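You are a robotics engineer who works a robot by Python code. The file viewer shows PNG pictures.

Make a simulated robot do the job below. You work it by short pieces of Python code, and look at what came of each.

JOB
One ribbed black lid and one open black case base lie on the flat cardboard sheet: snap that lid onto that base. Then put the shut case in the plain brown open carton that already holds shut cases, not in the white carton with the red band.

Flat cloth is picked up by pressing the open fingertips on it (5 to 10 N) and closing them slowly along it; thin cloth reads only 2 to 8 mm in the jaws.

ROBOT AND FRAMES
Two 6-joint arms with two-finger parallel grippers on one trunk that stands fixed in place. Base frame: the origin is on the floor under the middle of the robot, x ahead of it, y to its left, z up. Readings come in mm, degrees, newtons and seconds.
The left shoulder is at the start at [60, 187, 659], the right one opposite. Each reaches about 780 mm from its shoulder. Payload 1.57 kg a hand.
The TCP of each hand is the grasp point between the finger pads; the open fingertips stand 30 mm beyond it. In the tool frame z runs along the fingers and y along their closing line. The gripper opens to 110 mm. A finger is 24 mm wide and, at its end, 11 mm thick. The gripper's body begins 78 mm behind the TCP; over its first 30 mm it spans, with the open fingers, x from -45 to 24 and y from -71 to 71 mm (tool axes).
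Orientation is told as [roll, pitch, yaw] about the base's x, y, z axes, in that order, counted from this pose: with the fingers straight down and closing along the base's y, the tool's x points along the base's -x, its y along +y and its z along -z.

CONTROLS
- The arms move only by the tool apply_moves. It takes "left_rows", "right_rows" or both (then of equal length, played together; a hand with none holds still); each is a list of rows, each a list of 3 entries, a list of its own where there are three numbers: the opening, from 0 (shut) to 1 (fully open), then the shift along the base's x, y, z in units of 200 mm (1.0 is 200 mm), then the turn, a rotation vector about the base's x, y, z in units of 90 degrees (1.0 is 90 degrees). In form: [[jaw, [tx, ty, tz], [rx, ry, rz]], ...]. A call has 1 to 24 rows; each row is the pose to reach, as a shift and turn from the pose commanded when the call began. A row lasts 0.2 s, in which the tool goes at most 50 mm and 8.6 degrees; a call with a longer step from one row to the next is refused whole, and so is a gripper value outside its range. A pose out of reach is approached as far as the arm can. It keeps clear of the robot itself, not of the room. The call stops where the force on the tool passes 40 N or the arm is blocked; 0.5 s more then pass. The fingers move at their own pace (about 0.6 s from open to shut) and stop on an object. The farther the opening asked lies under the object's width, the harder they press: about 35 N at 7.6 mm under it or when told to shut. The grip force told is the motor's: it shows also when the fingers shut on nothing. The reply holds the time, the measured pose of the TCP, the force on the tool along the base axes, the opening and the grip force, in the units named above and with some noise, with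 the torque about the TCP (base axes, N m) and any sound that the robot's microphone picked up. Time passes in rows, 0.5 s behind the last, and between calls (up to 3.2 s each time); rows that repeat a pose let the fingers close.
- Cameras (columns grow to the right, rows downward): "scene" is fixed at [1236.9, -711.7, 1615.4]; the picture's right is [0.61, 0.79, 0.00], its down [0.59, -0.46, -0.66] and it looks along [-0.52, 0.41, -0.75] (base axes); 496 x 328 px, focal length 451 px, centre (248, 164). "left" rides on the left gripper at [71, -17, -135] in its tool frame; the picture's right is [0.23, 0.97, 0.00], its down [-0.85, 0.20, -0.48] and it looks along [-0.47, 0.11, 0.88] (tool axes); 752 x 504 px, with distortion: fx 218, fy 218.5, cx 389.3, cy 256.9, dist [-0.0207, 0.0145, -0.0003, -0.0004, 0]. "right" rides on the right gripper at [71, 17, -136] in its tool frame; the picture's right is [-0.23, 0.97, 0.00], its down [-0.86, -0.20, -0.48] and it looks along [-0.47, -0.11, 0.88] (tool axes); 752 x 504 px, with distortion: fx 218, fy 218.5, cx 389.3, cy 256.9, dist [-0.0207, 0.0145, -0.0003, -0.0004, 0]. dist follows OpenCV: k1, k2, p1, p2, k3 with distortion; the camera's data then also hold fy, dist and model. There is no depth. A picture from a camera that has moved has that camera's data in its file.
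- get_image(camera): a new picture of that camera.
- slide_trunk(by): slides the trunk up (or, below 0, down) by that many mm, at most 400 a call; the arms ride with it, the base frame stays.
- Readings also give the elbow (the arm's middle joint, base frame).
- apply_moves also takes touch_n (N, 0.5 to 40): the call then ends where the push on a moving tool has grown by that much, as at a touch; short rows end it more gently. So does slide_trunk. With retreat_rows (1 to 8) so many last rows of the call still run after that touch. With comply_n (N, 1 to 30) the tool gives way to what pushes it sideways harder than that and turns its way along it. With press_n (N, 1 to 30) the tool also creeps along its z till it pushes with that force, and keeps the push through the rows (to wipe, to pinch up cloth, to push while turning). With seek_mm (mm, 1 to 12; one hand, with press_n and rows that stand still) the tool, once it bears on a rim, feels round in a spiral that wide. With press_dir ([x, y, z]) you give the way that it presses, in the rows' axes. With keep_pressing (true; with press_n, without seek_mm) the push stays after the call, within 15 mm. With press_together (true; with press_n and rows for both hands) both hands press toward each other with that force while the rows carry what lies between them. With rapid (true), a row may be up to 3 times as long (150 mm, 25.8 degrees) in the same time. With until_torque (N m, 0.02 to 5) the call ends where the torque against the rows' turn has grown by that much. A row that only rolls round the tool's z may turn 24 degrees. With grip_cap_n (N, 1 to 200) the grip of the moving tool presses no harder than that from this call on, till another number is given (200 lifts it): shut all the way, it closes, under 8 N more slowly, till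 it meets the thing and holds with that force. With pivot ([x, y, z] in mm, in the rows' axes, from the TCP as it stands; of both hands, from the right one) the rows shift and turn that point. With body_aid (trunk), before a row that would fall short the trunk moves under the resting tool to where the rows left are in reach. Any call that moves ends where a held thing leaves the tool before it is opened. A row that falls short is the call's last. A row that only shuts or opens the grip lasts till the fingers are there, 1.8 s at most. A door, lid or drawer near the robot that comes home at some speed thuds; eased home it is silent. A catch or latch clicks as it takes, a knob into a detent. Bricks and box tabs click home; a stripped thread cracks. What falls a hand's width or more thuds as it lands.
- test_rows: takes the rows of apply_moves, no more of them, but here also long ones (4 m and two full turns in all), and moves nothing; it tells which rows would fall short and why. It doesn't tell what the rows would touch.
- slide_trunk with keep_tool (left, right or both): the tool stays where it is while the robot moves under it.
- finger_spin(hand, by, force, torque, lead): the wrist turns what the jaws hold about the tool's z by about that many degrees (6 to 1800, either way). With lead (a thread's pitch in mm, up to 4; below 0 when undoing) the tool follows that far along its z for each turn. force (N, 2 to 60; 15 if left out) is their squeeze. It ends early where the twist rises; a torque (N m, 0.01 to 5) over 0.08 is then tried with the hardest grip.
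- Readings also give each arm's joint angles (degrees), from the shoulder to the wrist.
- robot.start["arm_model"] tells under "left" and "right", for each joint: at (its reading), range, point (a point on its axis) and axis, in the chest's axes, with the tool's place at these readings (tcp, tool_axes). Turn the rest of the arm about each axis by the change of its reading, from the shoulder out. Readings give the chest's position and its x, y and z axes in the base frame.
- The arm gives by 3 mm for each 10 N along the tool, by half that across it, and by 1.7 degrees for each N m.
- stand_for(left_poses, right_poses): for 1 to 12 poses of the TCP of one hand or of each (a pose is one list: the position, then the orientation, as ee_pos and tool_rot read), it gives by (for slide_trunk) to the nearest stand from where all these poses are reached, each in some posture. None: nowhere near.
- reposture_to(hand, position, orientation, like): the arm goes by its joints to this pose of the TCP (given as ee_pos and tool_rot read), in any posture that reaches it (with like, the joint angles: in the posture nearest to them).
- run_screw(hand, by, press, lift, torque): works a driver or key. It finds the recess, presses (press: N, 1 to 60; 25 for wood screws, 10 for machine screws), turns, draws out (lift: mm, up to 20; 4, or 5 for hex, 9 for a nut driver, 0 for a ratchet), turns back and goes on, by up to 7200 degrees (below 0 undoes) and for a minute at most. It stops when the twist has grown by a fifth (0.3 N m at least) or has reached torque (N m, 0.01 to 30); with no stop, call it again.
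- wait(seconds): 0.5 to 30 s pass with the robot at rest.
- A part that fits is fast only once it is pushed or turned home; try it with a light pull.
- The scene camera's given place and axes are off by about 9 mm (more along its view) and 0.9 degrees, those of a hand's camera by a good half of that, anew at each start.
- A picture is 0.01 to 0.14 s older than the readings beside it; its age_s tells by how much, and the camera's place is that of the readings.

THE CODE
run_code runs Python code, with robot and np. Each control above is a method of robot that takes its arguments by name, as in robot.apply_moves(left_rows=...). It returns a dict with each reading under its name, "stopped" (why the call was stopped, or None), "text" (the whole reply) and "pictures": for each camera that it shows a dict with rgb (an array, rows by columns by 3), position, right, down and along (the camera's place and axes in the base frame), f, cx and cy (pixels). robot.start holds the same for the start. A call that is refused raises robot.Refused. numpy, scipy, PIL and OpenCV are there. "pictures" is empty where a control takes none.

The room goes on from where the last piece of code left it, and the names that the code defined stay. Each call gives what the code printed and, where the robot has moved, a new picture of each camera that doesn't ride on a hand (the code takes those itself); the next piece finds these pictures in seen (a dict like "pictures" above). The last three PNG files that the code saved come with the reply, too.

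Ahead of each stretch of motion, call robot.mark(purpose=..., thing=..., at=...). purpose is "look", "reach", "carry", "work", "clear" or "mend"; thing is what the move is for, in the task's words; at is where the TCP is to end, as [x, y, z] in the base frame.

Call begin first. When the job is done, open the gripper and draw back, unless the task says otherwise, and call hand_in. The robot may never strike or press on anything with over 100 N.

Request:
begin()

```text
The code runs in /workdir/runs/start0.
time: 0.0
left_ee_pos: [450.3, 143.3, 582.5]
left_tool_rot: [-0.1, 0.0, -0.1]
left_wrist_force: [-0.6, -1.0, -0.1]
left_ft_torque: [-0.01, -0.01, -0.01]
left_finger_gap: 109.9
left_gripper_force: 0.0
left_joint angles: [-6.4, 24.8, 0.0, 90.8, 0.0, 64.3, 6.4]
left_elbow: [209.9, 169.7, 902.7]
right_ee_pos: [468.6, -153.1, 553.4]
right_tool_rot: [0.0, 0.0, 0.0]
right_wrist_force: [0.3, -1.1, 0.5]
right_ft_torque: [0.02, -0.03, -0.01]
right_finger_gap: 109.9
right_gripper_force: 0.1
right_joint angles: [-4.9, 30.2, 0.0, 88.5, 0.0, 61.3, 4.9]
right_elbow: [232.6, -173.2, 889.2]
trunk travel left (down, up): [-187.0, 803.0]
chest position: [0.1, 0.9, 658.5]
chest axes: [[1.0, -0.0004, -0.0015], [0.0004, 1.0, 0.0], [0.0015, 0.0, 1.0]]
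at 0 s; pictures: scene
```

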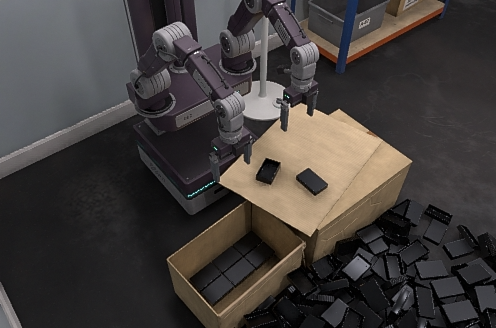

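```python
from PIL import Image
import cv2, pickle
print(robot.start.keys())
print(robot.start['arm_model'])
pics={}
for c in ['scene','left','right']:
    r=robot.get_image(camera=c)
    p=r['pictures'][c]
    pics[c]=p
    print(c,{k:v for k,v in p.items() if k!='rgb'})
    im=Image.fromarray(p['rgb'])
    im=im.resize((im.width*(3 if c=='scene' else 2),im.height*(3 if c=='scene' else 2)),Image.LANCZOS)
    im.save(f'{c}0.png')
```

```text
dict_keys(['stopped', 'text', 'time', 'left_ee_pos', 'left_tool_rot', 'left_wrist_force', 'left_ft_torque', 'left_finger_gap', 'left_gripper_force', 'left_joint angles', 'left_elbow', 'right_ee_pos', 'right_tool_rot', 'right_wrist_force', 'right_ft_torque', 'right_finger_gap', 'right_gripper_force', 'right_joint angles', 'right_elbow', 'trunk travel left (down, up)', 'chest position', 'chest axes', 'pictures', 'arm_model'])
{'left': {'at': [-6.44, 24.8, 0.0, 90.82, 0.05, 64.29, 6.38], 'range': [[-129.0, 129.0], [-18.0, 155.0], [0.0, 0.0], [2.0, 147.0], [-164.0, 164.0], [-55.0, 115.0], [-172.0, 172.0]], 'point': [[59.2, 187.4, -99.6], [59.0, 187.4, 0.4], [94.6, 183.4, 78.3], [207.8, 170.6, 246.0], [294.2, 160.8, 241.4], [447.5, 143.5, 167.8], [447.7, 143.5, 97.8]], 'axis': [[-0.0015, 0.0, 1.0], [0.1121, 0.9937, 0.0001], [0.0, 0.0, 0.0], [0.1121, 0.9937, 0.0001], [-0.8966, 0.1011, 0.431], [0.1117, 0.9937, -0.0006], [-0.0031, 0.001, 1.0]], 'slides': [False, False, False, False, False, False, False], 'tcp': [448.2, 143.3, -75.2], 'tool_axes': [[-1.0, 0.0006, -0.0031], [0.0006, 1.0, -0.001], [0.0031, -0.001, -1.0]]}, 'right': {'at': [-4.9, 30.18, 0.0, 88.49, 0.01, 61.3, 4.92], 'range': [[-129.0, 129.0], [-18.0, 155.0], [0.0, 0.0], [2.0, 147.0], [-164.0, 164.0], [-55.0, 115.0], [-172.0, 172.0]], 'point': [[59.2, -187.4, -99.6], [59.0, -187.4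, 0.4], [101.8, -183.7, 74.6], [230.5, -172.6, 230.9], [316.8, -165.2, 221.7], [466.3, -152.4, 140.0], [466.4, -152.4, 70.0]], 'axis': [[0.0015, 0.0, -1.0], [-0.0855, 0.9963, -0.0002], [0.0, 0.0, 0.0], [-0.0855, 0.9963, -0.0002], [0.8749, 0.075, -0.4784], [-0.0854, 0.9963, -0.0001], [0.0021, 0.0001, -1.0]], 'slides': [False, False, False, False, False, False, False], 'tcp': [466.8, -152.4, -103.0], 'tool_axes': [[-1.0, 0.0003, -0.0021], [0.0003, 1.0, 0.0001], [0.0021, 0.0001, -1.0]]}}
scene {'position': array([1236.9, -711.7, 1615.4]), 'right': array([0.6144, 0.789 , 0.    ]), 'down': array([ 0.592 , -0.461 , -0.6611]), 'along': array([-0.5216,  0.4062, -0.7503]), 'f': 450.6, 'cx': 248.0, 'cy': 164.0, 'age_s': 0.059}
left {'position': array([379. , 127.1, 717. ]), 'right': array([-0.2263,  0.9741, -0.0022]), 'down': array([0.8556, 0.1999, 0.4776]), 'along': array([ 0.4656,  0.1062, -0.8786]), 'f': 218.0, 'cx': 389.3, 'cy': 256.9, 'fy': 218.5, 'dist': array([-0.0207,  0.0145, -0.0003, -0.0004,  0.    ]), 'model': 'radial', 'age_s': 0.033}
right {'position': array([ 398.7, -136. ,  689.7]), 'right': array([ 2.276e-01,  9.738e-01, -8.000e-04]), 'down': array([ 0.856 , -0.1997,  0.4769]), 'along': array([ 0.4643, -0.1093, -0.8789]), 'f': 218.0, 'cx': 389.3, 'cy': 256.9, 'fy': 218.5, 'dist': array([-0.0207,  0.0145, -0.0003, -0.0004,  0.    ]), 'model': 'radial', 'age_s': 0.037}
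at 0 s; pictures: scene0.png, left0.png, right0.png
```

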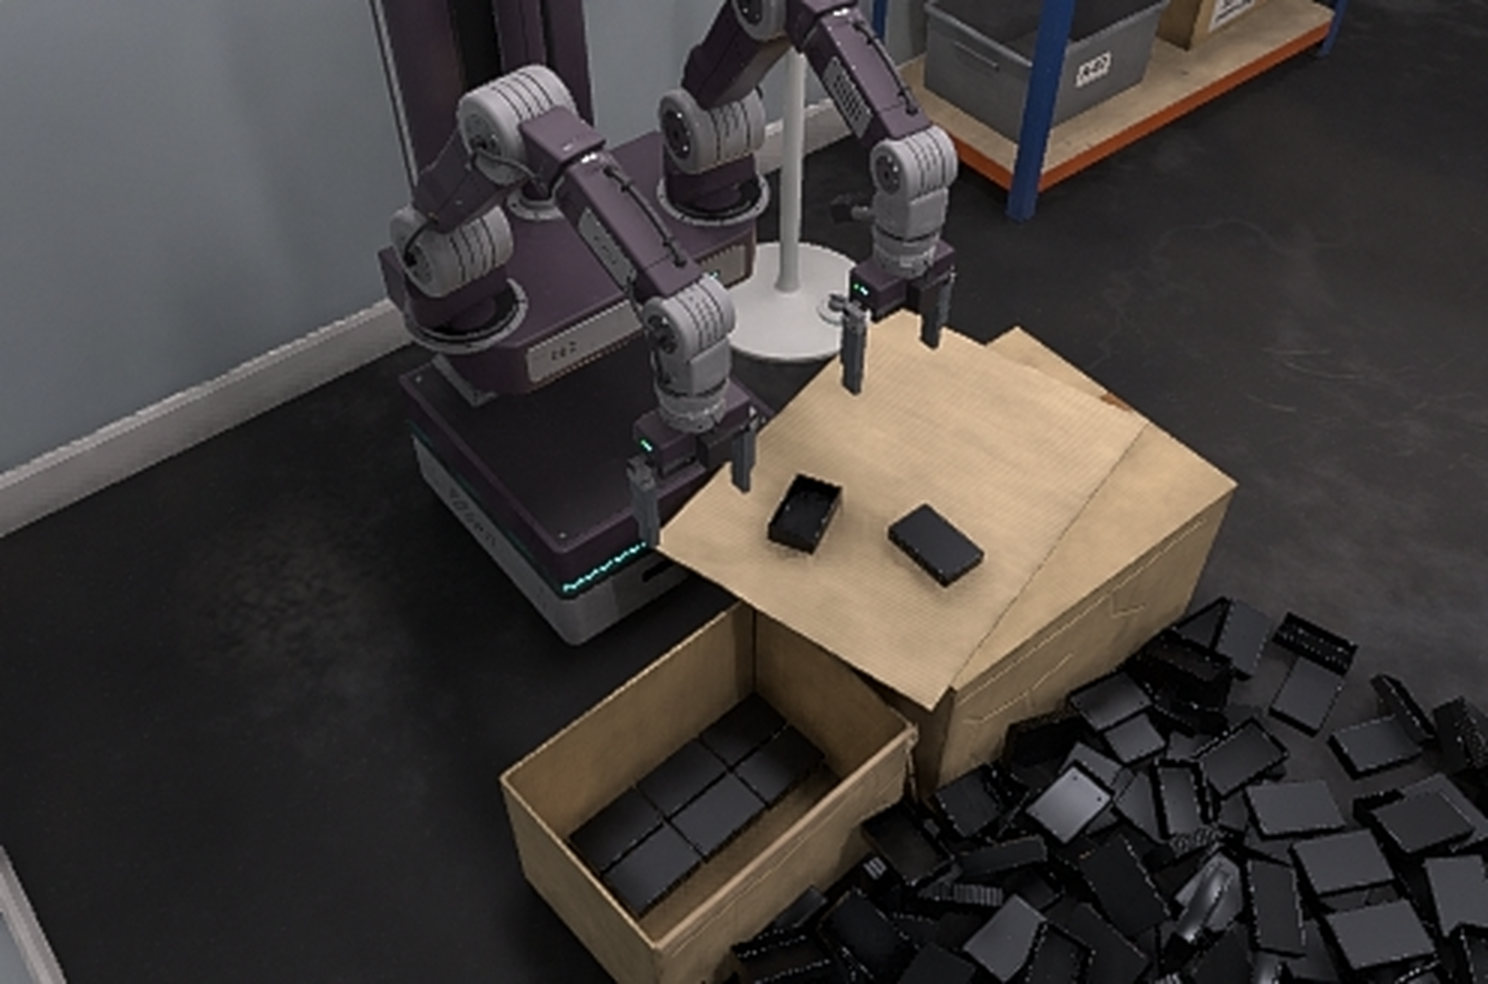

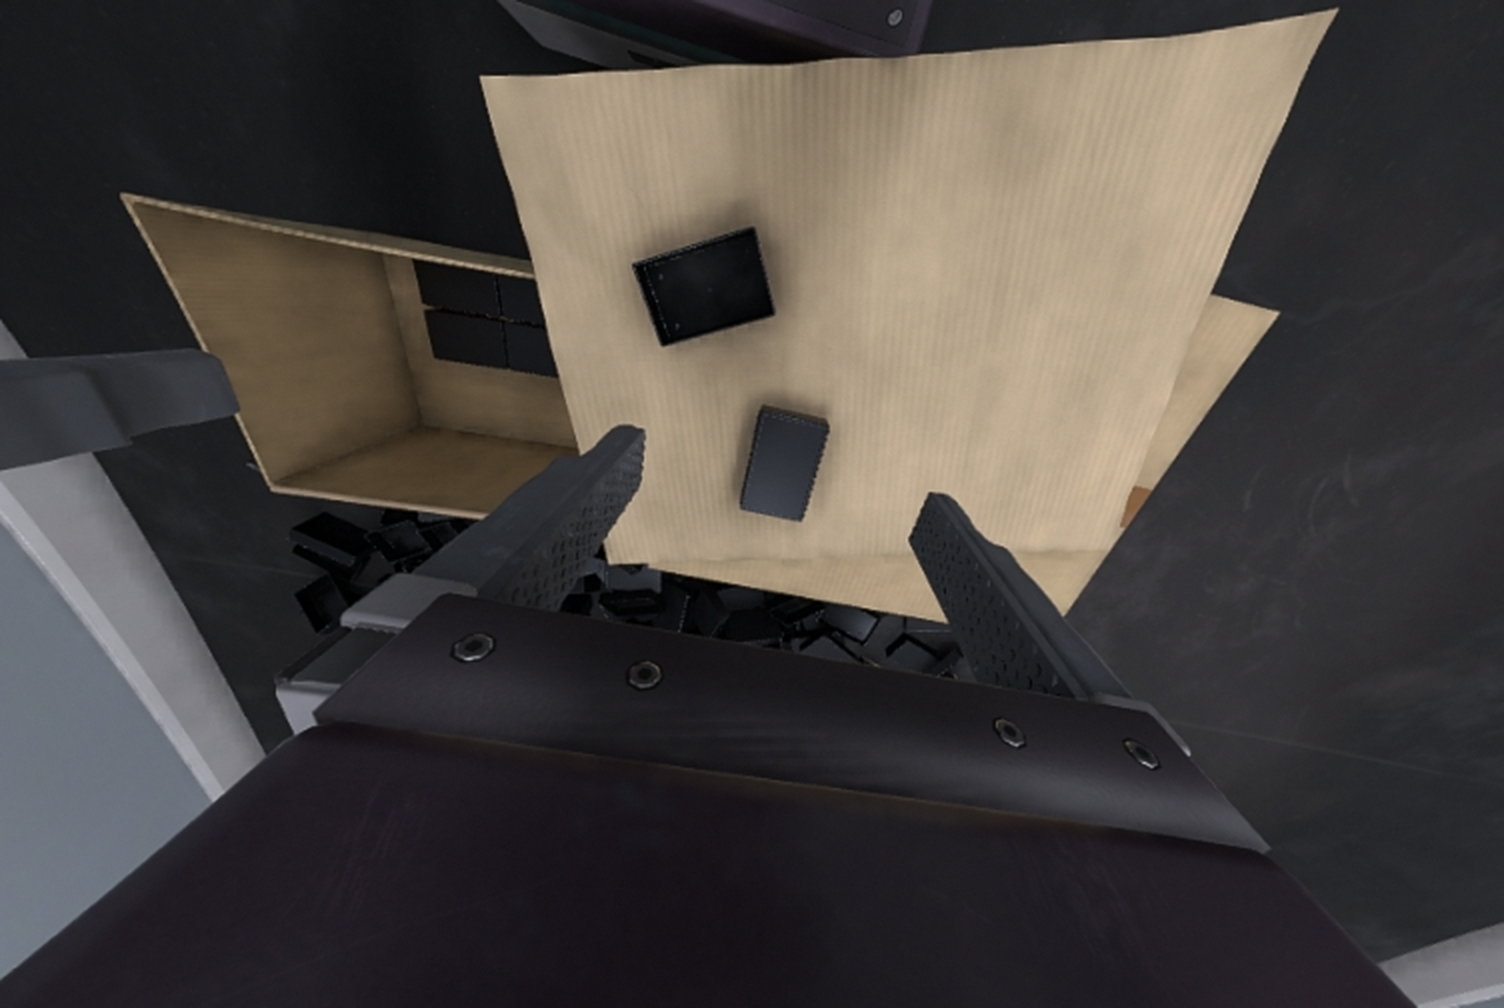

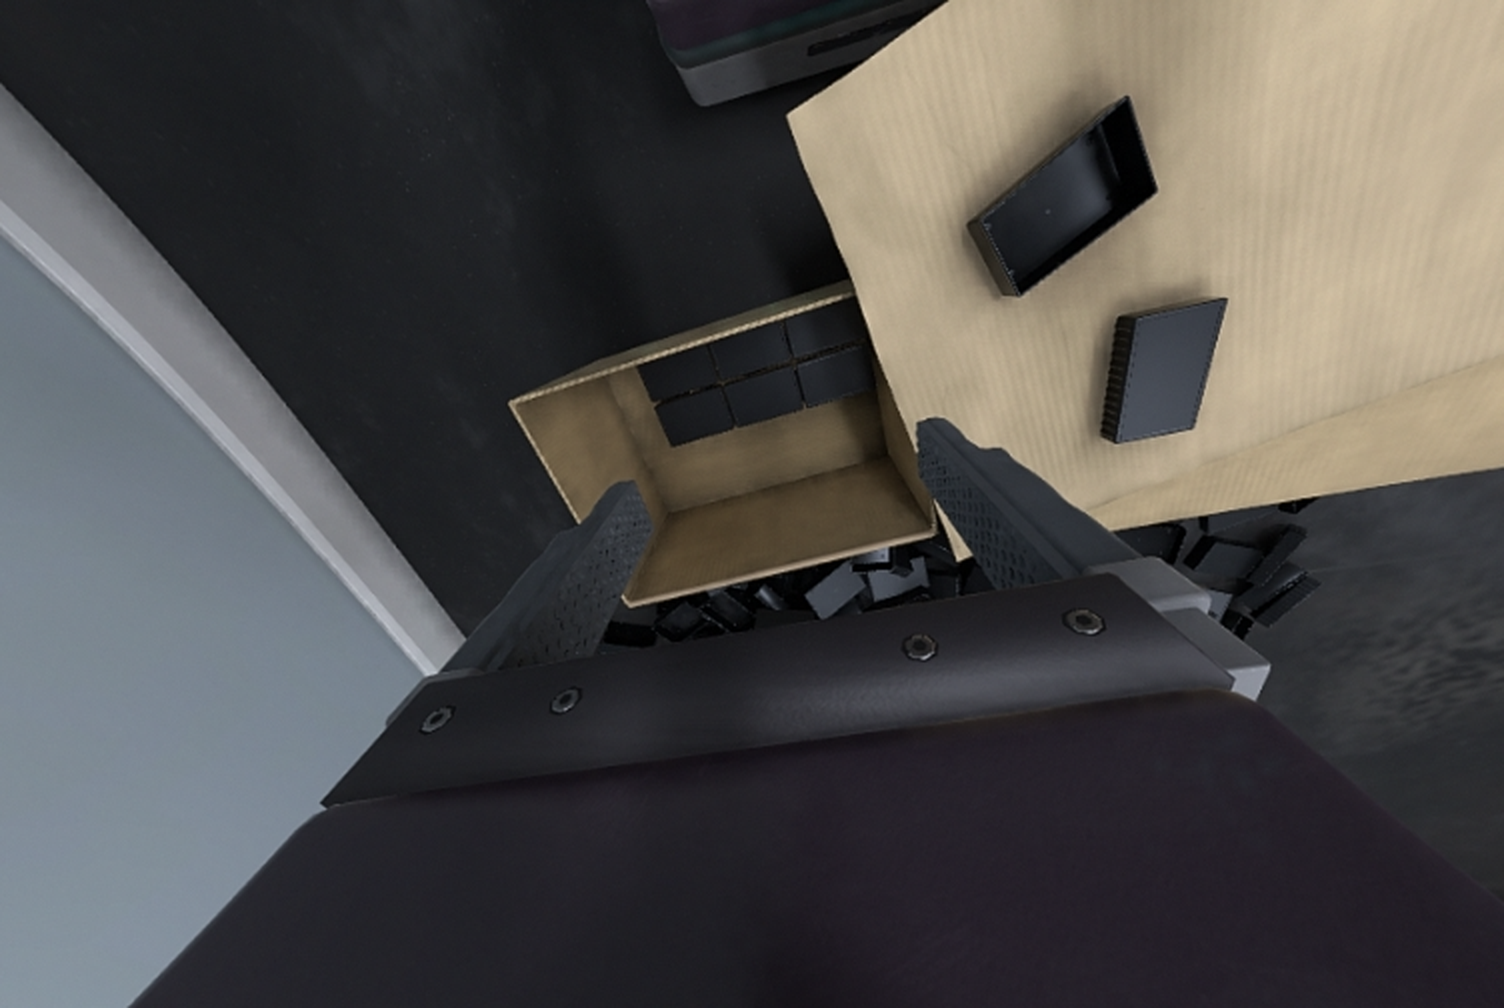

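```python
def ray(p,u,v):
    if 'dist' in p:
        K=np.array([[p['f'],0,p['cx']],[0,p['fy'],p['cy']],[0,0,1]])
        x,y=cv2.undistortPointsIter(np.array([[[u,v]]],float),K,np.array(p['dist'],float),None,None,(3,100,1e-9))[0,0]
    else:
        x,y=(u-p['cx'])/p['f'],(v-p['cy'])/p['f']
    d=p['right']*x+p['down']*y+p['along']
    return np.array(p['position'],float),d/np.linalg.norm(d)
def proj(p,P):
    P=np.atleast_2d(np.array(P,float))-p['position']
    X=np.stack([P@p['right'],P@p['down'],P@p['along']],1)
    if 'dist' in p:
        K=np.array([[p['f'],0,p['cx']],[0,p['fy'],p['cy']],[0,0,1]])
        return cv2.projectPoints(X,np.zeros(3),np.zeros(3),K,np.array(p['dist'],float))[0][:,0]
    return np.stack([p['cx']+p['f']*X[:,0]/X[:,2],p['cy']+p['f']*X[:,1]/X[:,2]],1)
def tri(obs):
    A=np.zeros((3,3));b=np.zeros(3);rs=[]
    for p,u,v in obs:
        o,d=ray(p,u,v);M=np.eye(3)-np.outer(d,d);A+=M;b+=M@o;rs.append((o,M))
    X=np.linalg.solve(A,b)
    return X,[round(float(np.linalg.norm(M@(X-o))),1) for o,M in rs]
def onz(p,u,v,z):
    o,d=ray(p,u,v);return o+d*(z-o[2])/d[2]
def crop(p,box,s,name,gamma=0.55,pts=None,grid=10):
    from PIL import ImageDraw
    x0,y0,x1,y1=box
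    a=p['rgb'][y0:y1,x0:x1].astype(float)/255
    a=(a**gamma*255).astype(np.uint8)
    im=Image.fromarray(a).resize(((x1-x0)*s,(y1-y0)*s),Image.BICUBIC)
    d=ImageDraw.Draw(im)
    if grid:
        for x in range((x0//grid+1)*grid,x1,grid):
            X=(x-x0+0.5)*s; d.line([X,0,X,8],fill=(255,255,0)); d.text((X+2,8),str(x),fill=(255,0,0))
        for y in range((y0//grid+1)*grid,y1,grid):
            Y=(y-y0+0.5)*s; d.line([0,Y,8,Y],fill=(255,255,0)); d.text((10,Y-5),str(y),fill=(255,0,0))
    if pts is not None:
        for u,v in pts:
            X=(u-x0+0.5)*s;Y=(v-y0+0.5)*s
            d.ellipse([X-2,Y-2,X+2,Y+2],fill=(0,255,0))
    im.save(name)
def avgpic(c,n=6):
    ps=[robot.get_image(camera=c)['pictures'][c] for _ in range(n)]
    p=dict(ps[-1]); p['rgb']=np.mean([q['rgb'].astype(float) for q in ps],0).round().astype(np.uint8)
    for k in ['position','right','down','along']:
        p[k]=np.mean([q[k] for q in ps],0)
    return p
for c in pics: pics[c]=avgpic(c)
crop(pics['left'],(305,100,425,270),7,'a.png')
crop(pics['right'],(470,35,630,235),6,'b.png')
crop(pics['scene'],(245,145,340,205),12,'c.png')
```

```text
at 0 s; pictures: a.png, b.png, c.png
```

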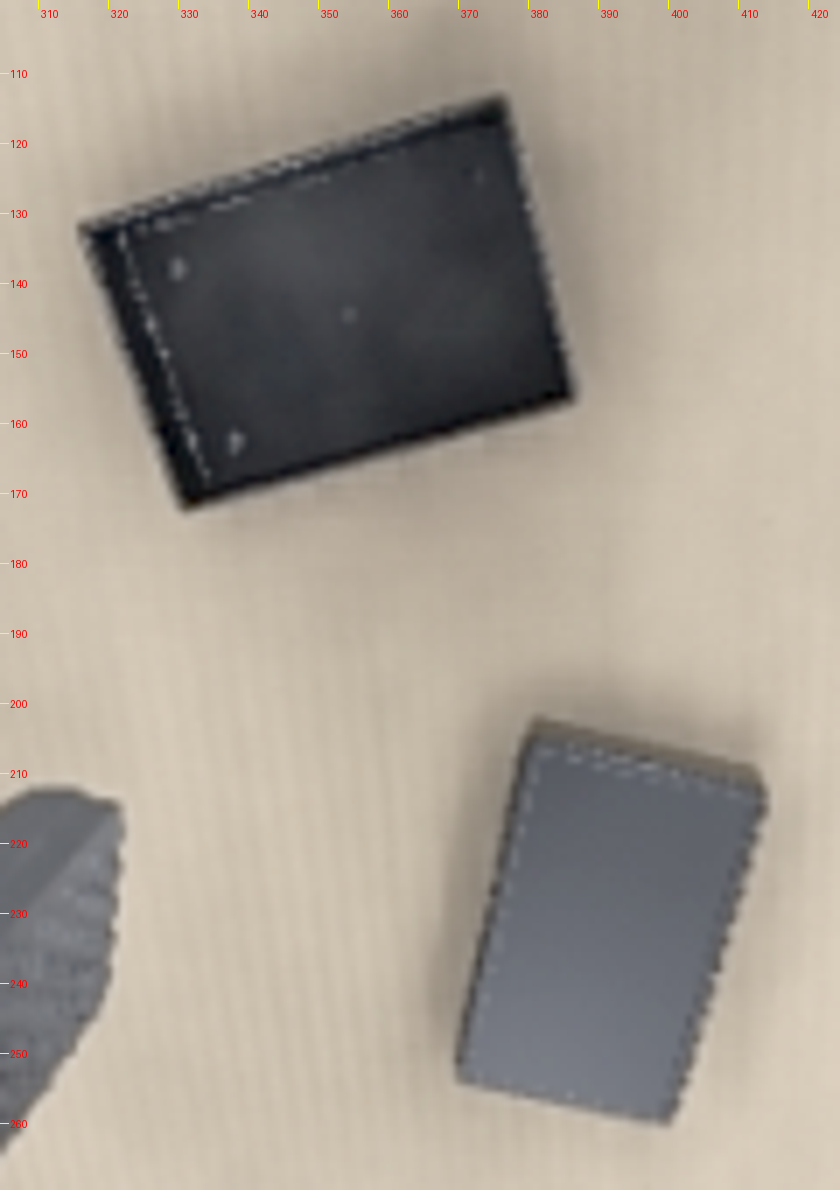

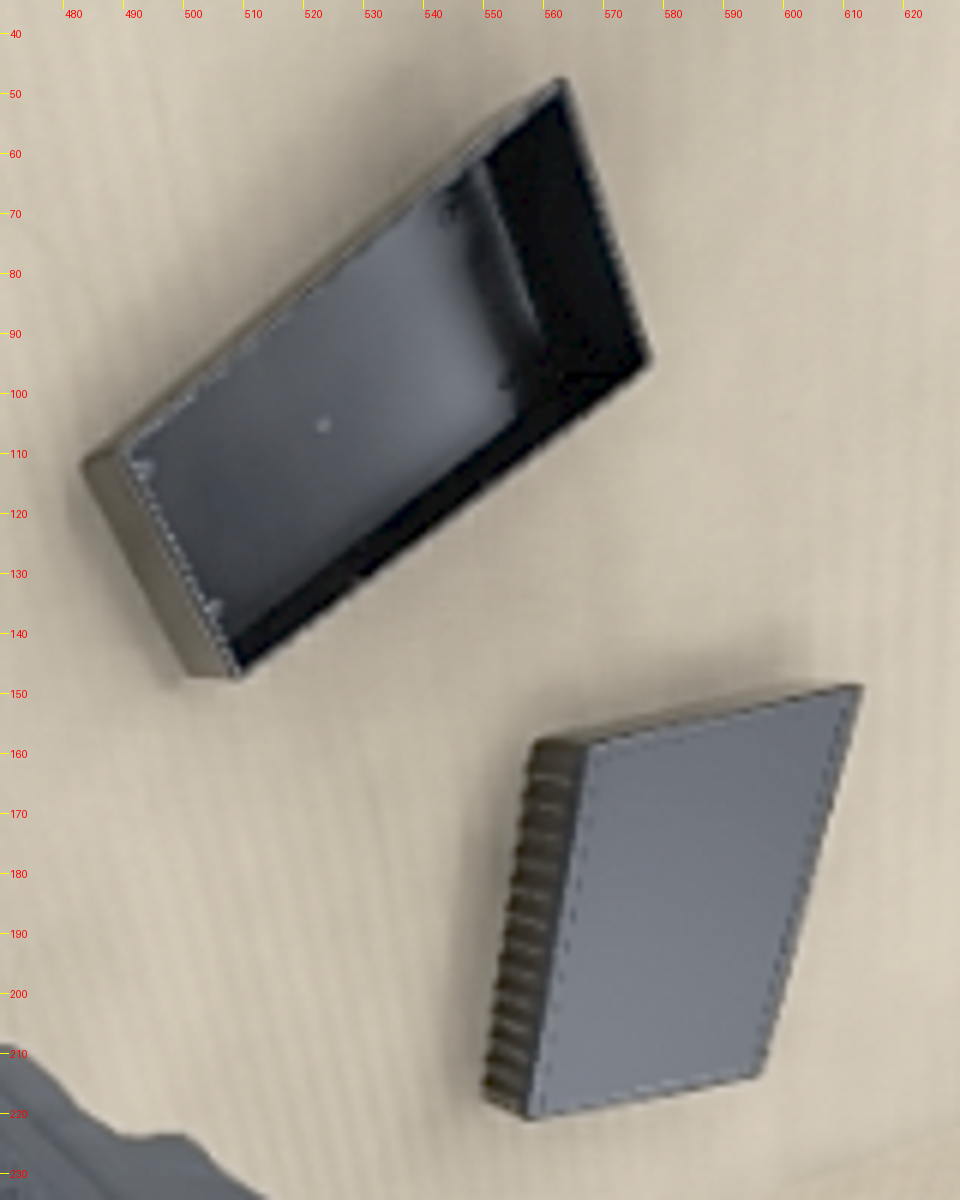

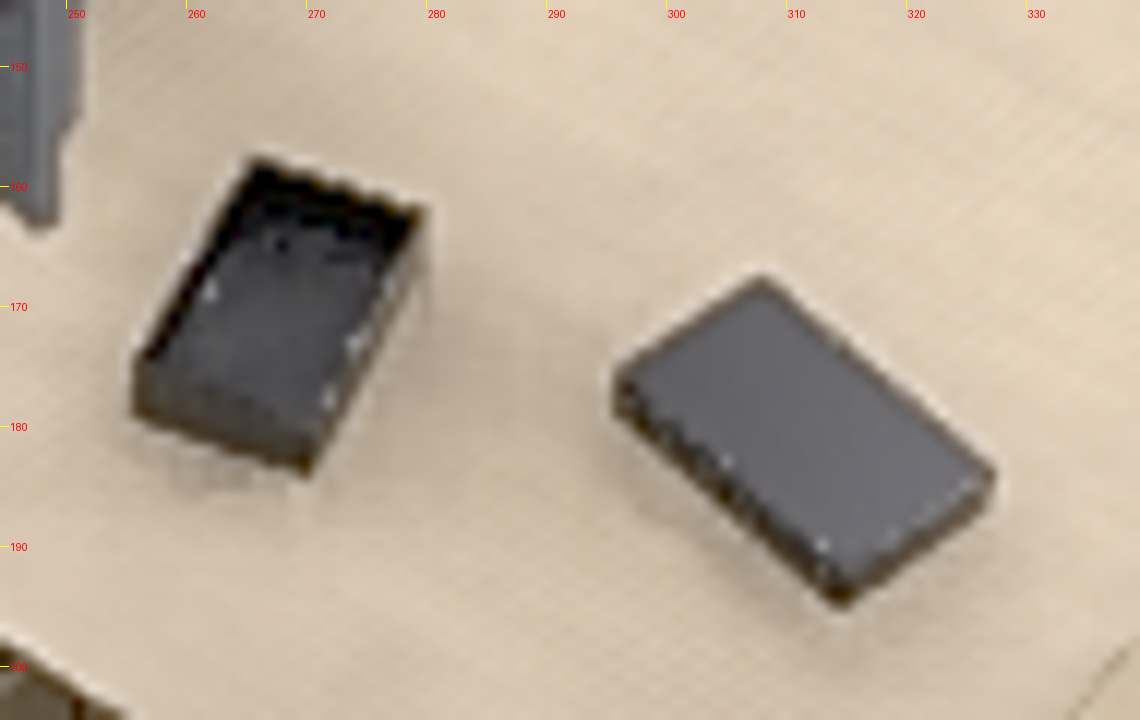

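```python
def uv(box,s,X,Y): return box[0]+X/s-0.5, box[1]+Y/s-0.5
L=lambda X,Y:(pics['left'],*uv((305,100),7,X,Y))
R=lambda X,Y:(pics['right'],*uv((470,35),6,X,Y))
S=lambda X,Y:(pics['scene'],*uv((245,145),12,X,Y))
np.set_printoptions(precision=2,suppress=True)
pts={'A':[L(78,226),R(117,452),S(134,362)],'B':[L(507,100),R(565,76),S(253,155)],'C':[L(577,402),R(653,362),S(428,207)],'D':[L(183,512),R(237,680),S(311,425)],
'a':[L(530,742),R(585,745),S(614,372)],'b':[L(768,793),R(863,684),S(762,274)],'c':[L(673,1125),R(762,1075),S(997,470)],'d':[L(457,1080),R(528,1120),S(845,575)],
'dot':[L(349,314),R(323,425)]}
P={}
for k,o in pts.items():
    P[k]=tri(o[:2])[0]
    print(k,tri(o[:2]),tri(o))
for a,b in ['AB','BC','CD','DA','ab','bc','cd','da']:
    d=P[b]-P[a];print(a,b,np.linalg.norm(d),np.degrees(np.arctan2(d[1],d[0])))
L2=lambda X,Y:(pics['left'],X/2-.5,Y/2-.5)
R2=lambda X,Y:(pics['right'],X/2-.5,Y/2-.5)
S3=lambda X,Y:(pics['scene'],X/3-.5,Y/3-.5)
print('sheet corner',tri([L2(481,76),R2(787,117),S3(657,543)]),tri([L2(481,76),R2(787,117)]))
print('carton -x -y',tri([L2(121,194),R2(509,403),S3(501,775)]))
print('carton +x -y',tri([L2(272,490),R2(630,606),S3(655,950)]))
print('carton +x +y',tri([R2(935,533),S3(915,728)]))
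print('case corner +x -y',tri([L2(434,358),R2(671,446),S3(640,912)]))
print('floor corner +x -y',tri([L2(420,428),R2(667,513)]))
```

```text
A (array([395.74,  10.07, 319.98]), [0.4, 0.4]) (array([392.61,   2.47, 307.49]), [5.6, 11.9, 16.3])
B (array([350.97, 100.34, 322.22]), [0.1, 0.1]) (array([346.69,  92.7 , 309.33]), [7.5, 13.9, 20.4])
C (array([406.31, 128.51, 321.32]), [0.2, 0.2]) (array([403.01, 119.38, 315.37]), [9.8, 11.4, 20.4])
D (array([451.96,  39.48, 319.17]), [0.3, 0.3]) (array([449.16,  30.94, 311.01]), [8.1, 11.6, 18.8])
a (array([490.67, 134.67, 310.32]), [0.6, 0.6]) (array([487.06, 124.55, 308.25]), [11.2, 9.6, 20.0])
b (array([490.77, 200.96, 310.9 ]), [0.7, 0.7]) (array([486.36, 188.04, 312.95]), [12.5, 9.0, 20.7])
c (array([598.94, 202.31, 307.44]), [0.5, 0.5]) (array([590.76, 188.19, 313.86]), [12.9, 7.1, 19.2])
d (array([597.39, 134.54, 309.09]), [0.1, 0.1]) (array([591.62, 123.75, 310.78]), [11.5, 8.2, 19.1])
dot (array([401.18,  69.56, 296.3 ]), [0.0, 0.0]) (array([401.18,  69.56, 296.3 ]), [0.0, 0.0])
A B 100.78803730703977 116.3770383195467
B C 62.10765644280795 26.978689837336198
C D 100.07398423749885 -62.85634076607805
D A 63.456411777156596 -152.38275875781596
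a b 66.2973645873637 89.91389357773296
b c 108.23160827641611 0.7117327814873294
c d 67.8000609835867 -91.31129034832315
d a 106.72357023664262 179.93350620239173
sheet corner (array([ 299.61, -117.85,  272.35]), [4.1, 10.6, 7.7]) (array([ 304.81, -108.84,  296.02]), [0.6, 0.6])
carton -x -y (array([ 448.55, -447.03,  232.49]), [7.3, 6.5, 6.1])
carton +x -y (array([ 730.6 , -424.75,  237.56]), [8.9, 5.7, 10.1])
carton +x +y (array([695.5 , -26.81, 244.48]), [10.1, 10.1])
case corner +x -y (array([ 595.25, -368.04,   16.86]), [8.5, 6.6, 7.5])
floor corner +x -y (array([ 724.28, -418.75,   -0.34]), [9.7, 9.7])
at 0 s; pictures: none, as the robot has not moved
```

```python
from scipy.spatial.transform import Rotation as Rot
R0=np.array([[-1,0,0],[0,1,0],[0,0,-1.]])
def Rbase(rpy): return Rot.from_euler('xyz',rpy,degrees=True)
def state(n=5):
    rs=[robot.get_image(camera='scene') for _ in range(n)]
    return rs
r=robot.get_image(camera='left'); print([k for k in r.keys()])
def ease(n):
    t=np.arange(1,n+1)/n
    return 0.5-0.5*np.cos(np.pi*t)
def mkrows(dp,rv,j0,j1,n,ctrl=None,rs=None):
    dp=np.array(dp,float);rv=np.array(rv,float);rows=[]
    for i,s in enumerate(ease(n)):
        if ctrl is None: p=dp*s
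        else:
            c1,c2=map(lambda c:np.array(c,float),ctrl)
            p=3*(1-s)**2*s*c1+3*(1-s)*s*s*c2+s**3*dp
        q=s if rs is None else rs[i]
        rows.append([float(j0+(j1-j0)*s),(p/200).tolist(),(rv*q/90).tolist()])
    return rows
cur=np.array(robot.start['left_ee_pos'])
tgt=np.array([544,168,385.])
rows=mkrows(tgt-cur,[0,0,0],0.85,0.85,8,ctrl=[(tgt-cur)*[.45,.45,.25],(tgt-cur)*[1,1,.65]])
print(robot.test_rows(left_rows=rows)['text'])
print(robot.stand_for(left_poses=[[544,168,326,0,0,0],[401,70,338,0,0,-63]])['text'])
for x in [530,550,570,640]:
    print(x,robot.stand_for(right_poses=[[401,70,330,0,0,-63],[x,-205,75,0,0,-85]])['text'])
```

```text
['stopped', 'text', 'taken', 'pictures']
every row is in reach
by: -100.0
530 by: None
550 by: None
570 by: None
640 by: None
at 0 s; pictures: scene
```

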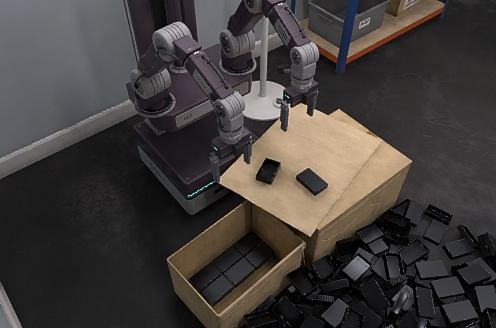

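```python
for p in [[544,168,326,0,0,0],[401,70,338,0,0,-63],[401,70,325,0,0,-63]]:
    print('L',p,robot.stand_for(left_poses=[p])['text'])
for p in [[401,70,330,0,0,-63],[401,70,330,0,0,117],[544,168,326,0,-25,0]]:
    print('R',p,robot.stand_for(right_poses=[p])['text'])
for x in [490,510,530,550,570]:
    print(x,[ (z,robot.stand_for(right_poses=[[x,-205,z,0,0,-85]])['by']) for z in [45,60,75,90,120,150]])
print(robot.test_rows(left_rows=[[.85,((np.array([544,168,326])-cur)/200).tolist(),[0,0,0]],[.85,((np.array([401,70,330])-cur)/200).tolist(),[0,0,-.7]]])['text'])
curR=np.array(robot.start['right_ee_pos'])
print(robot.test_rows(right_rows=[[.85,((np.array([401,70,330])-curR)/200).tolist(),[0,0,-.7]]])['text'])
```

```text
L [544, 168, 326, 0, 0, 0] by: -100.0
L [401, 70, 338, 0, 0, -63] by: 0.0
L [401, 70, 325, 0, 0, -63] by: 0.0
R [401, 70, 330, 0, 0, -63] by: 100.0
R [401, 70, 330, 0, 0, 117] by: 100.0
R [544, 168, 326, 0, -25, 0] by: None
490 [(45, -100.0), (60, -100.0), (75, -100.0), (90, -100.0), (120, -100.0), (150, -100.0)]
510 [(45, None), (60, None), (75, -100.0), (90, -100.0), (120, -100.0), (150, -100.0)]
530 [(45, None), (60, None), (75, None), (90, None), (120, -100.0), (150, -100.0)]
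550 [(45, None), (60, None), (75, None), (90, None), (120, None), (150, None)]
570 [(45, None), (60, None), (75, None), (90, None), (120, None), (150, None)]
every row is in reach
right hand would fall short: row 1 (row 1: the arm would meet the other arm; short by 37.0 mm and 7.0 degrees; another posture of the arm reaches the last pose; with body_aid the robot looks for a place from which the rows are in reach)
at 0 s; pictures: scene
```

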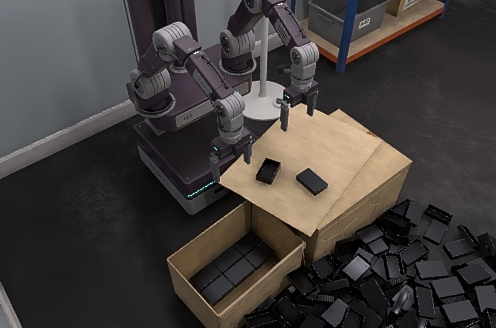

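```python
def show(r,h):
    print(r['stopped'],r['time'],{k:r[h+'_'+k] for k in ['ee_pos','tool_rot','wrist_force','ft_torque','finger_gap','gripper_force']})
robot.mark(purpose='reach',thing='ribbed black lid',at=[544,168,328])
r=robot.apply_moves(left_rows=rows)
print(r['text'])
L1=avgpic('left')
print({k:v for k,v in L1.items() if k!='rgb'})
crop(L1,(0,0,752,504),2,'a.png',gamma=.7,grid=50,pts=proj(L1,[P[k] for k in 'abcd']))
```

```text
time: 2.6
left_ee_pos: [541.3, 167.6, 384.6]
left_tool_rot: [-0.1, 0.1, -0.1]
left_wrist_force: [0.0, 1.1, 0.9]
left_ft_torque: [0.03, 0.01, -0.03]
left_finger_gap: 94.0
left_gripper_force: 0.0
left_joint angles: [-2.2, 61.7, 0.0, 68.5, 0.1, 49.8, 2.1]
left_elbow: [326.8, 175.4, 765.6]
right_ee_pos: [469.3, -152.8, 553.6]
right_tool_rot: [0.0, 0.1, 0.0]
right_wrist_force: [0.3, 0.0, -0.3]
right_ft_torque: [0.02, 0.0, -0.02]
right_finger_gap: 109.9
right_gripper_force: 0.1
right_joint angles: [-4.9, 30.2, 0.0, 88.3, 0.0, 61.5, 4.9]
right_elbow: [232.6, -173.2, 889.2]
left joints allow a turn about the tool's z of: [170.0, -170.0]
trunk travel left (down, up): [-187.0, 803.0]
chest position: [0.4, 0.9, 658.5]
chest axes: [[1.0, 0.0, -0.0019], [0.0, 1.0, 0.0], [0.0019, 0.0, 1.0]]
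{'position': array([470.4, 152.2, 519.1]), 'right': array([-0.23,  0.97,  0.  ]), 'down': array([0.86, 0.2 , 0.48]), 'along': array([ 0.47,  0.11, -0.88]), 'f': 218.0, 'cx': 389.3, 'cy': 256.9, 'fy': 218.5, 'dist': array([-0.02,  0.01, -0.  , -0.  ,  0.  ]), 'model': 'radial', 'age_s': 0.026}
at 3 s; pictures: scene, a.png
```

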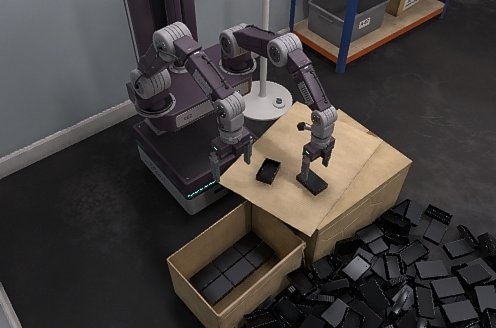

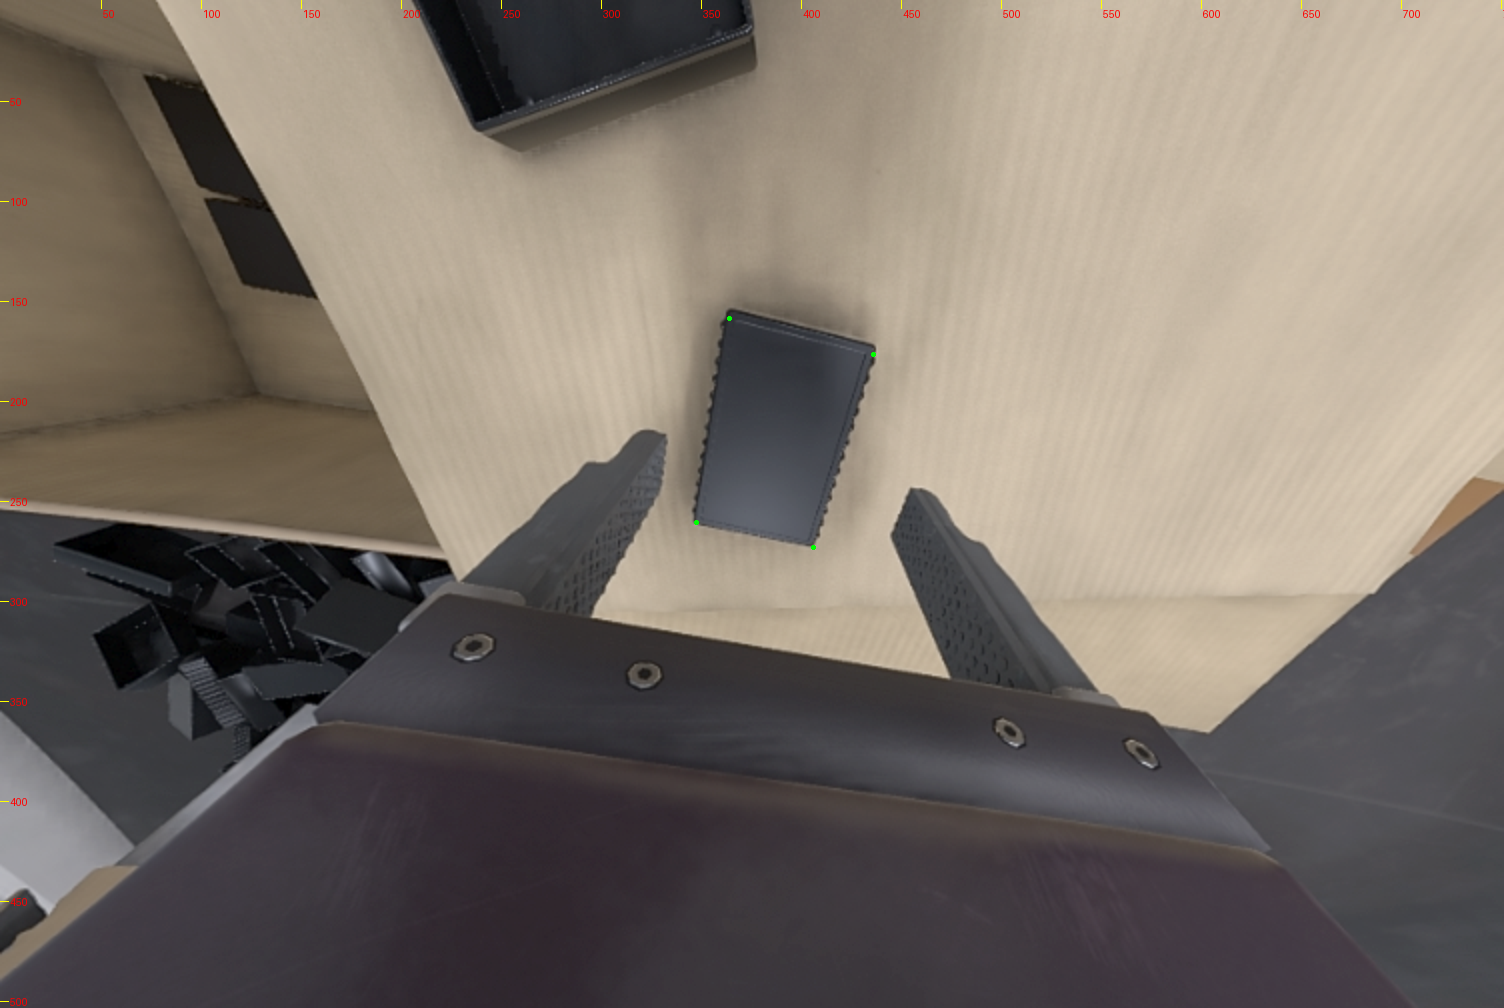

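```python
s1=r
R1=avgpic('right')
crop(L1,(300,140,480,290),7,'a.png',gamma=.55)
crop(L1,(195,0,395,90),7,'b.png',gamma=.5)
crop(R1,(470,30,752,240),5,'c.png',gamma=.55)
```

```text
at 3 s; pictures: a.png, b.png, c.png
```

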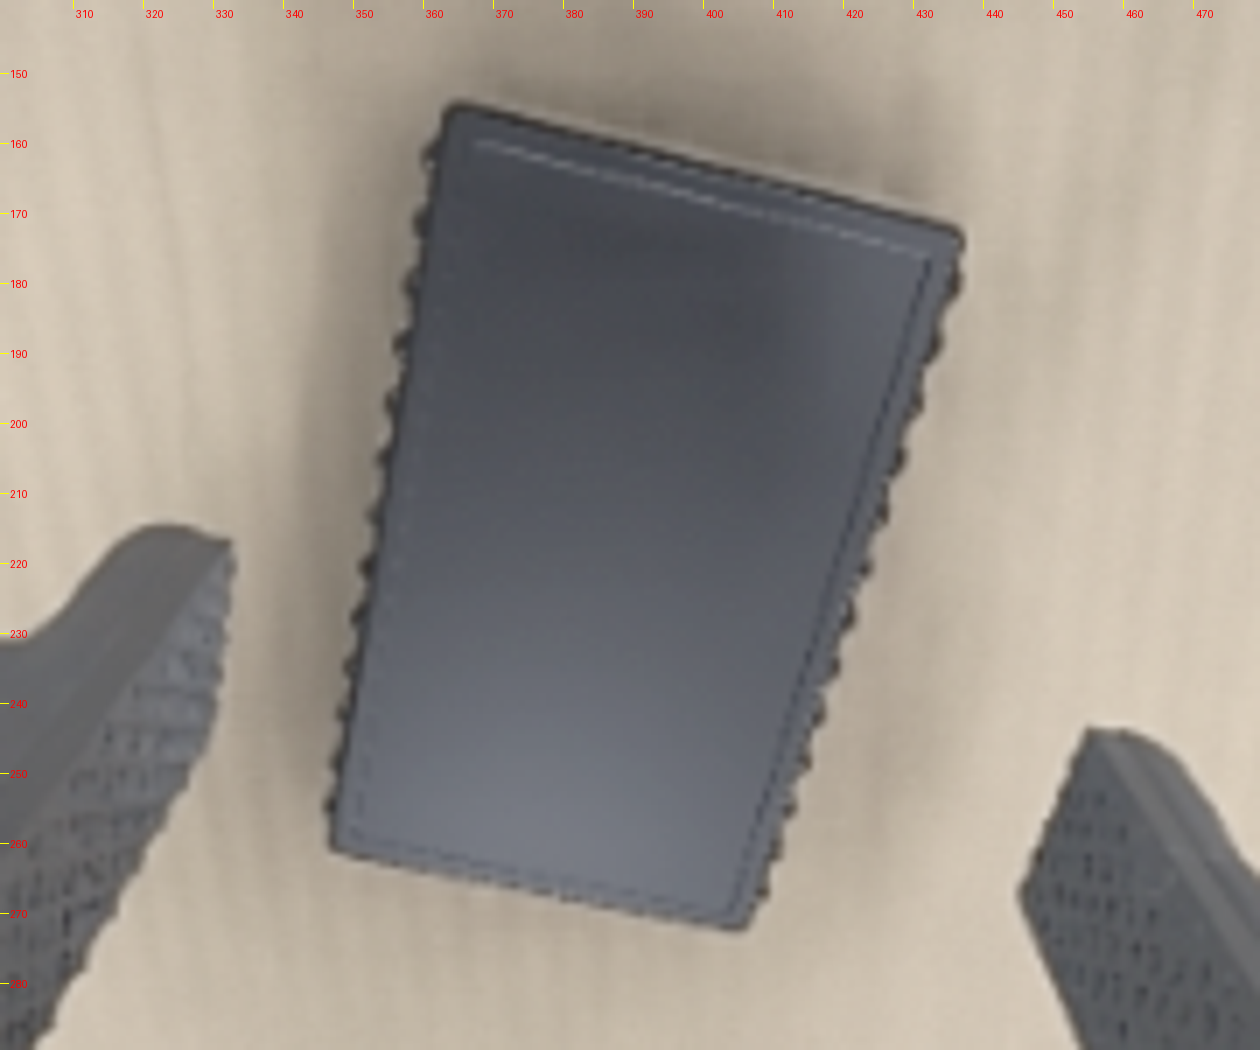

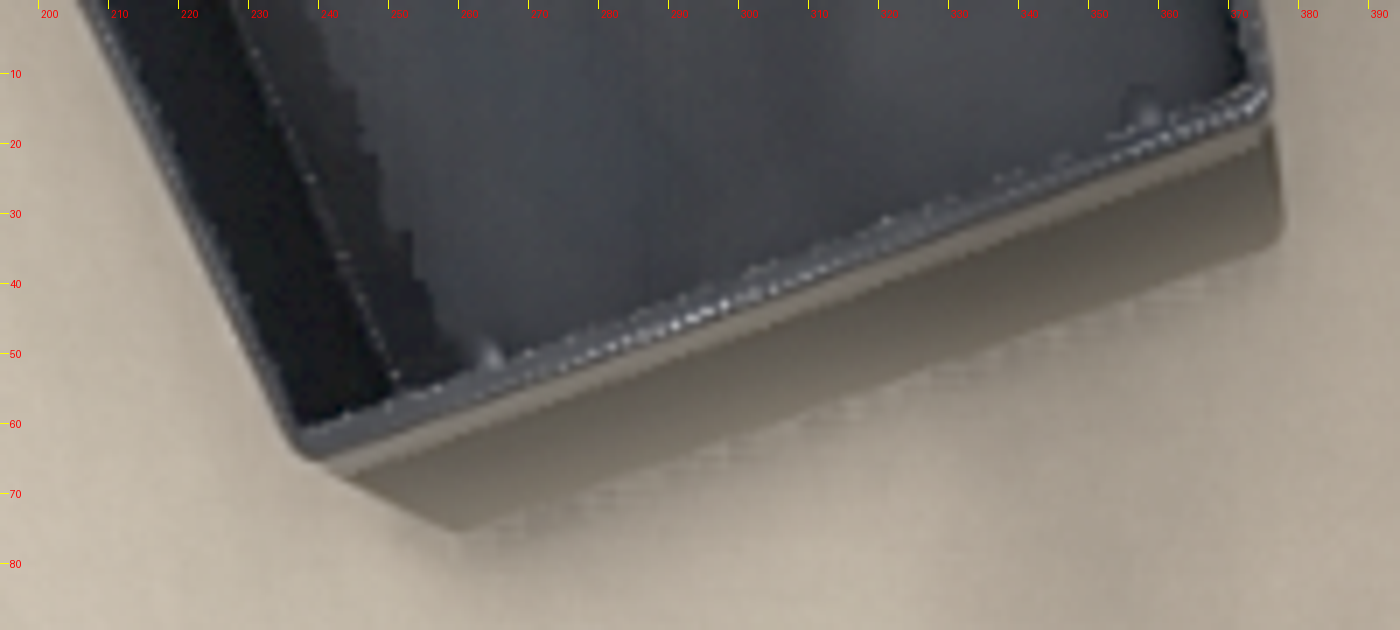

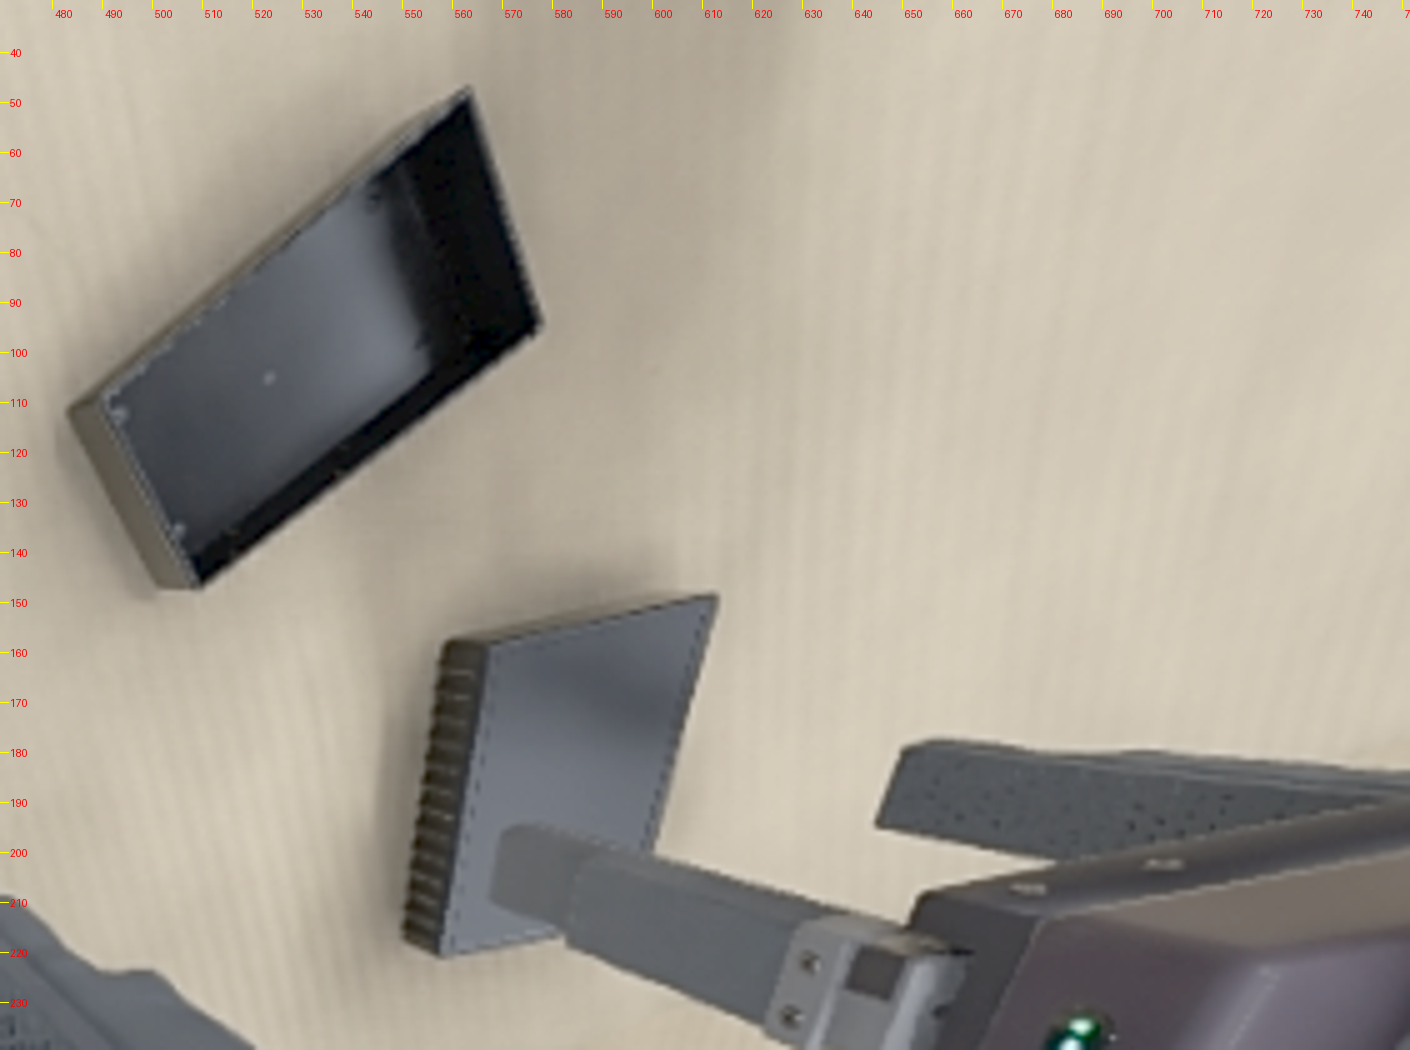

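```python
from scipy.optimize import least_squares
def corr(p,c):
    q=dict(p);M=np.stack([p['right'],p['down'],p['along']],1)
    U,_,Vt=np.linalg.svd(M);M=U@Vt
    q['position']=p['position']+M@c[:3]
    M2=M@Rot.from_rotvec(np.radians(c[3:6])).as_matrix()
    q['right'],q['down'],q['along']=M2.T
    return q
def rect(c,sx,sy,z=None):
    x,y,zt,yaw,Ln,W=c[:6];a=np.radians(yaw)
    return np.array([x+sx*Ln/2*np.cos(a)-sy*W/2*np.sin(a),y+sx*Ln/2*np.sin(a)+sy*W/2*np.cos(a),zt if z is None else z])
def toolpt(s,h,q): return np.array(s[h+'_ee_pos'])+Rbase(s[h+'_tool_rot']).as_matrix()@R0@np.array(q,float)
sg={'a':(-1,-1),'b':(-1,1),'c':(1,1),'d':(1,-1),'A':(1,-1),'B':(-1,-1),'C':(-1,1),'D':(1,1)}
obs=[]
for k in sg:
    obs.append(('l',pts[k][0],k));obs.append(('r',pts[k][1],k));obs.append(('s',pts[k][2],k))
La=lambda X,Y:(L1,*uv((300,140),7,X,Y));Lb=lambda X,Y:(L1,*uv((195,0),7,X,Y));Rc=lambda X,Y:(R1,*uv((470,30),5,X,Y))
obs+=[('l',La(446,101),'a'),('l',La(969,232),'b'),('l',La(745,934),'c'),('l',La(328,850),'d'),
('l',Lb(301,465),'D'),('l',Lb(1274,112),'C'),('l',Lb(455,538),'D_'),('l',Lb(1287,238),'C_'),
('r',R(80,462),'A_'),('r',R(190,678),'D_'),('r',R(533,739),'a_'),('r',R(483,1100),'d_'),
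('l',La(1087,728),toolpt(s1,'left',[12,47,30])),('l',La(1017,893),toolpt(s1,'left',[-12,47,30])),('l',La(233,540),toolpt(s1,'left',[12,-47,30])),
('r',Rc(902,749),toolpt(s1,'left',[12,47,30])),('r',Rc(875,826),toolpt(s1,'left',[-12,47,30]))]
def unpack(x): return dict(l=x[0:6],r=x[6:12],s=x[12:18],lid=x[18:24],base=x[24:30],zs=x[30])
def res(x,verbose=False):
    m=unpack(x);out=[]
    for c,(p,u,v),k in obs:
        if isinstance(k,str):
            X=rect(m['lid'] if k[0].islower() else m['base'],*sg[k[0]],z=m['zs'] if len(k)>1 else None)
        else: X=k
        e=proj(corr(p,m[c]),X)[0]-[u,v];out+=list(e/0.4)
        if verbose: print(c,k,e)
    out+=list(x[:12]/([3]*3+[.3]*3+[3]*3+[.3]*3))+list(x[12:18]/[8,8,12,.7,.7,.7])
    return np.array(out)
x0=np.r_[np.zeros(18),544,168,310,0,107,67,401,70,320,-63,100,63,294]
sol=least_squares(res,x0,loss='soft_l1')
res(sol.x,True);print(unpack(sol.x));print(unpack(np.sqrt(np.diag(np.linalg.inv(sol.jac.T@sol.jac)))))
```

```text
l a [-0.09 -0.87]
r a [ 0.23 -0.03]
s a [-0.2  -0.31]
l b [ 0.19 -0.38]
r b [ 0.19 -0.19]
s b [ 0.03 -0.14]
l c [-0.06  0.13]
r c [-0.05  0.16]
s c [-0.09  0.18]
l d [-0.02  0.35]
r d [-0.43  0.09]
s d [-0.08 -0.03]
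l A [0.15 0.49]
r A [ 0.75 -0.15]
s A [-0.25  0.11]
l B [-0.06 -0.55]
r B [-0.34  0.02]
s B [ 0.03 -0.33]
l C [0.47 0.1 ]
r C [-0.09  0.62]
s C [0.36 0.28]
l D [-0.05  0.57]
r D [0.03 0.15]
s D [0.35 0.17]
l a [-0.01  0.35]
l b [-0.5   0.18]
l c [ 0.3  -0.31]
l d [0.13 0.03]
l D [ 0.19 -0.21]
l C [ 0.11 -0.34]
l D_ [-0.85 -0.12]
l C_ [0.07 0.31]
r A_ [-0.13  0.24]
r D_ [-0.01 -0.18]
r a_ [ 0.04 -0.01]
r d_ [-0.21 -0.23]
l [529.33 214.57 354.54] [-0.35 -0.72]
l [553.33 214.53 354.5 ] [-0.8   1.37]
l [529.17 120.57 354.7 ] [0.91 0.05]
r [529.33 214.57 354.54] [ 0.75 -1.41]
r [553.33 214.53 354.5 ] [-0.23  0.11]
{'l': array([-3.41, -4.41,  8.91,  0.27, -0.08,  0.27]), 'r': array([ 0.52, -1.05,  6.01, -0.15,  0.08, -1.02]), 's': array([ 1.75, -0.19,  1.06,  0.34,  0.71,  0.17]), 'lid': array([539.84, 163.13, 307.08,  -0.05, 105.56,  65.77]), 'base': array([400.31,  66.98, 313.52, -62.68, 100.15,  62.85]), 'zs': np.float64(286.4990280879517)}
{'l': array([0.59, 0.55, 1.26, 0.13, 0.08, 0.27]), 'r': array([1.93, 2.12, 2.31, 0.23, 0.23, 0.28]), 's': array([7.92, 7.46, 8.9 , 0.25, 0.26, 0.36]), 'lid': array([0.47, 0.69, 1.18, 0.29, 0.58, 0.48]), 'base': array([0.75, 1.04, 1.25, 0.25, 0.53, 0.49]), 'zs': np.float64(1.2893274748851535)}
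at 3 s; pictures: none, as the robot has not moved
```

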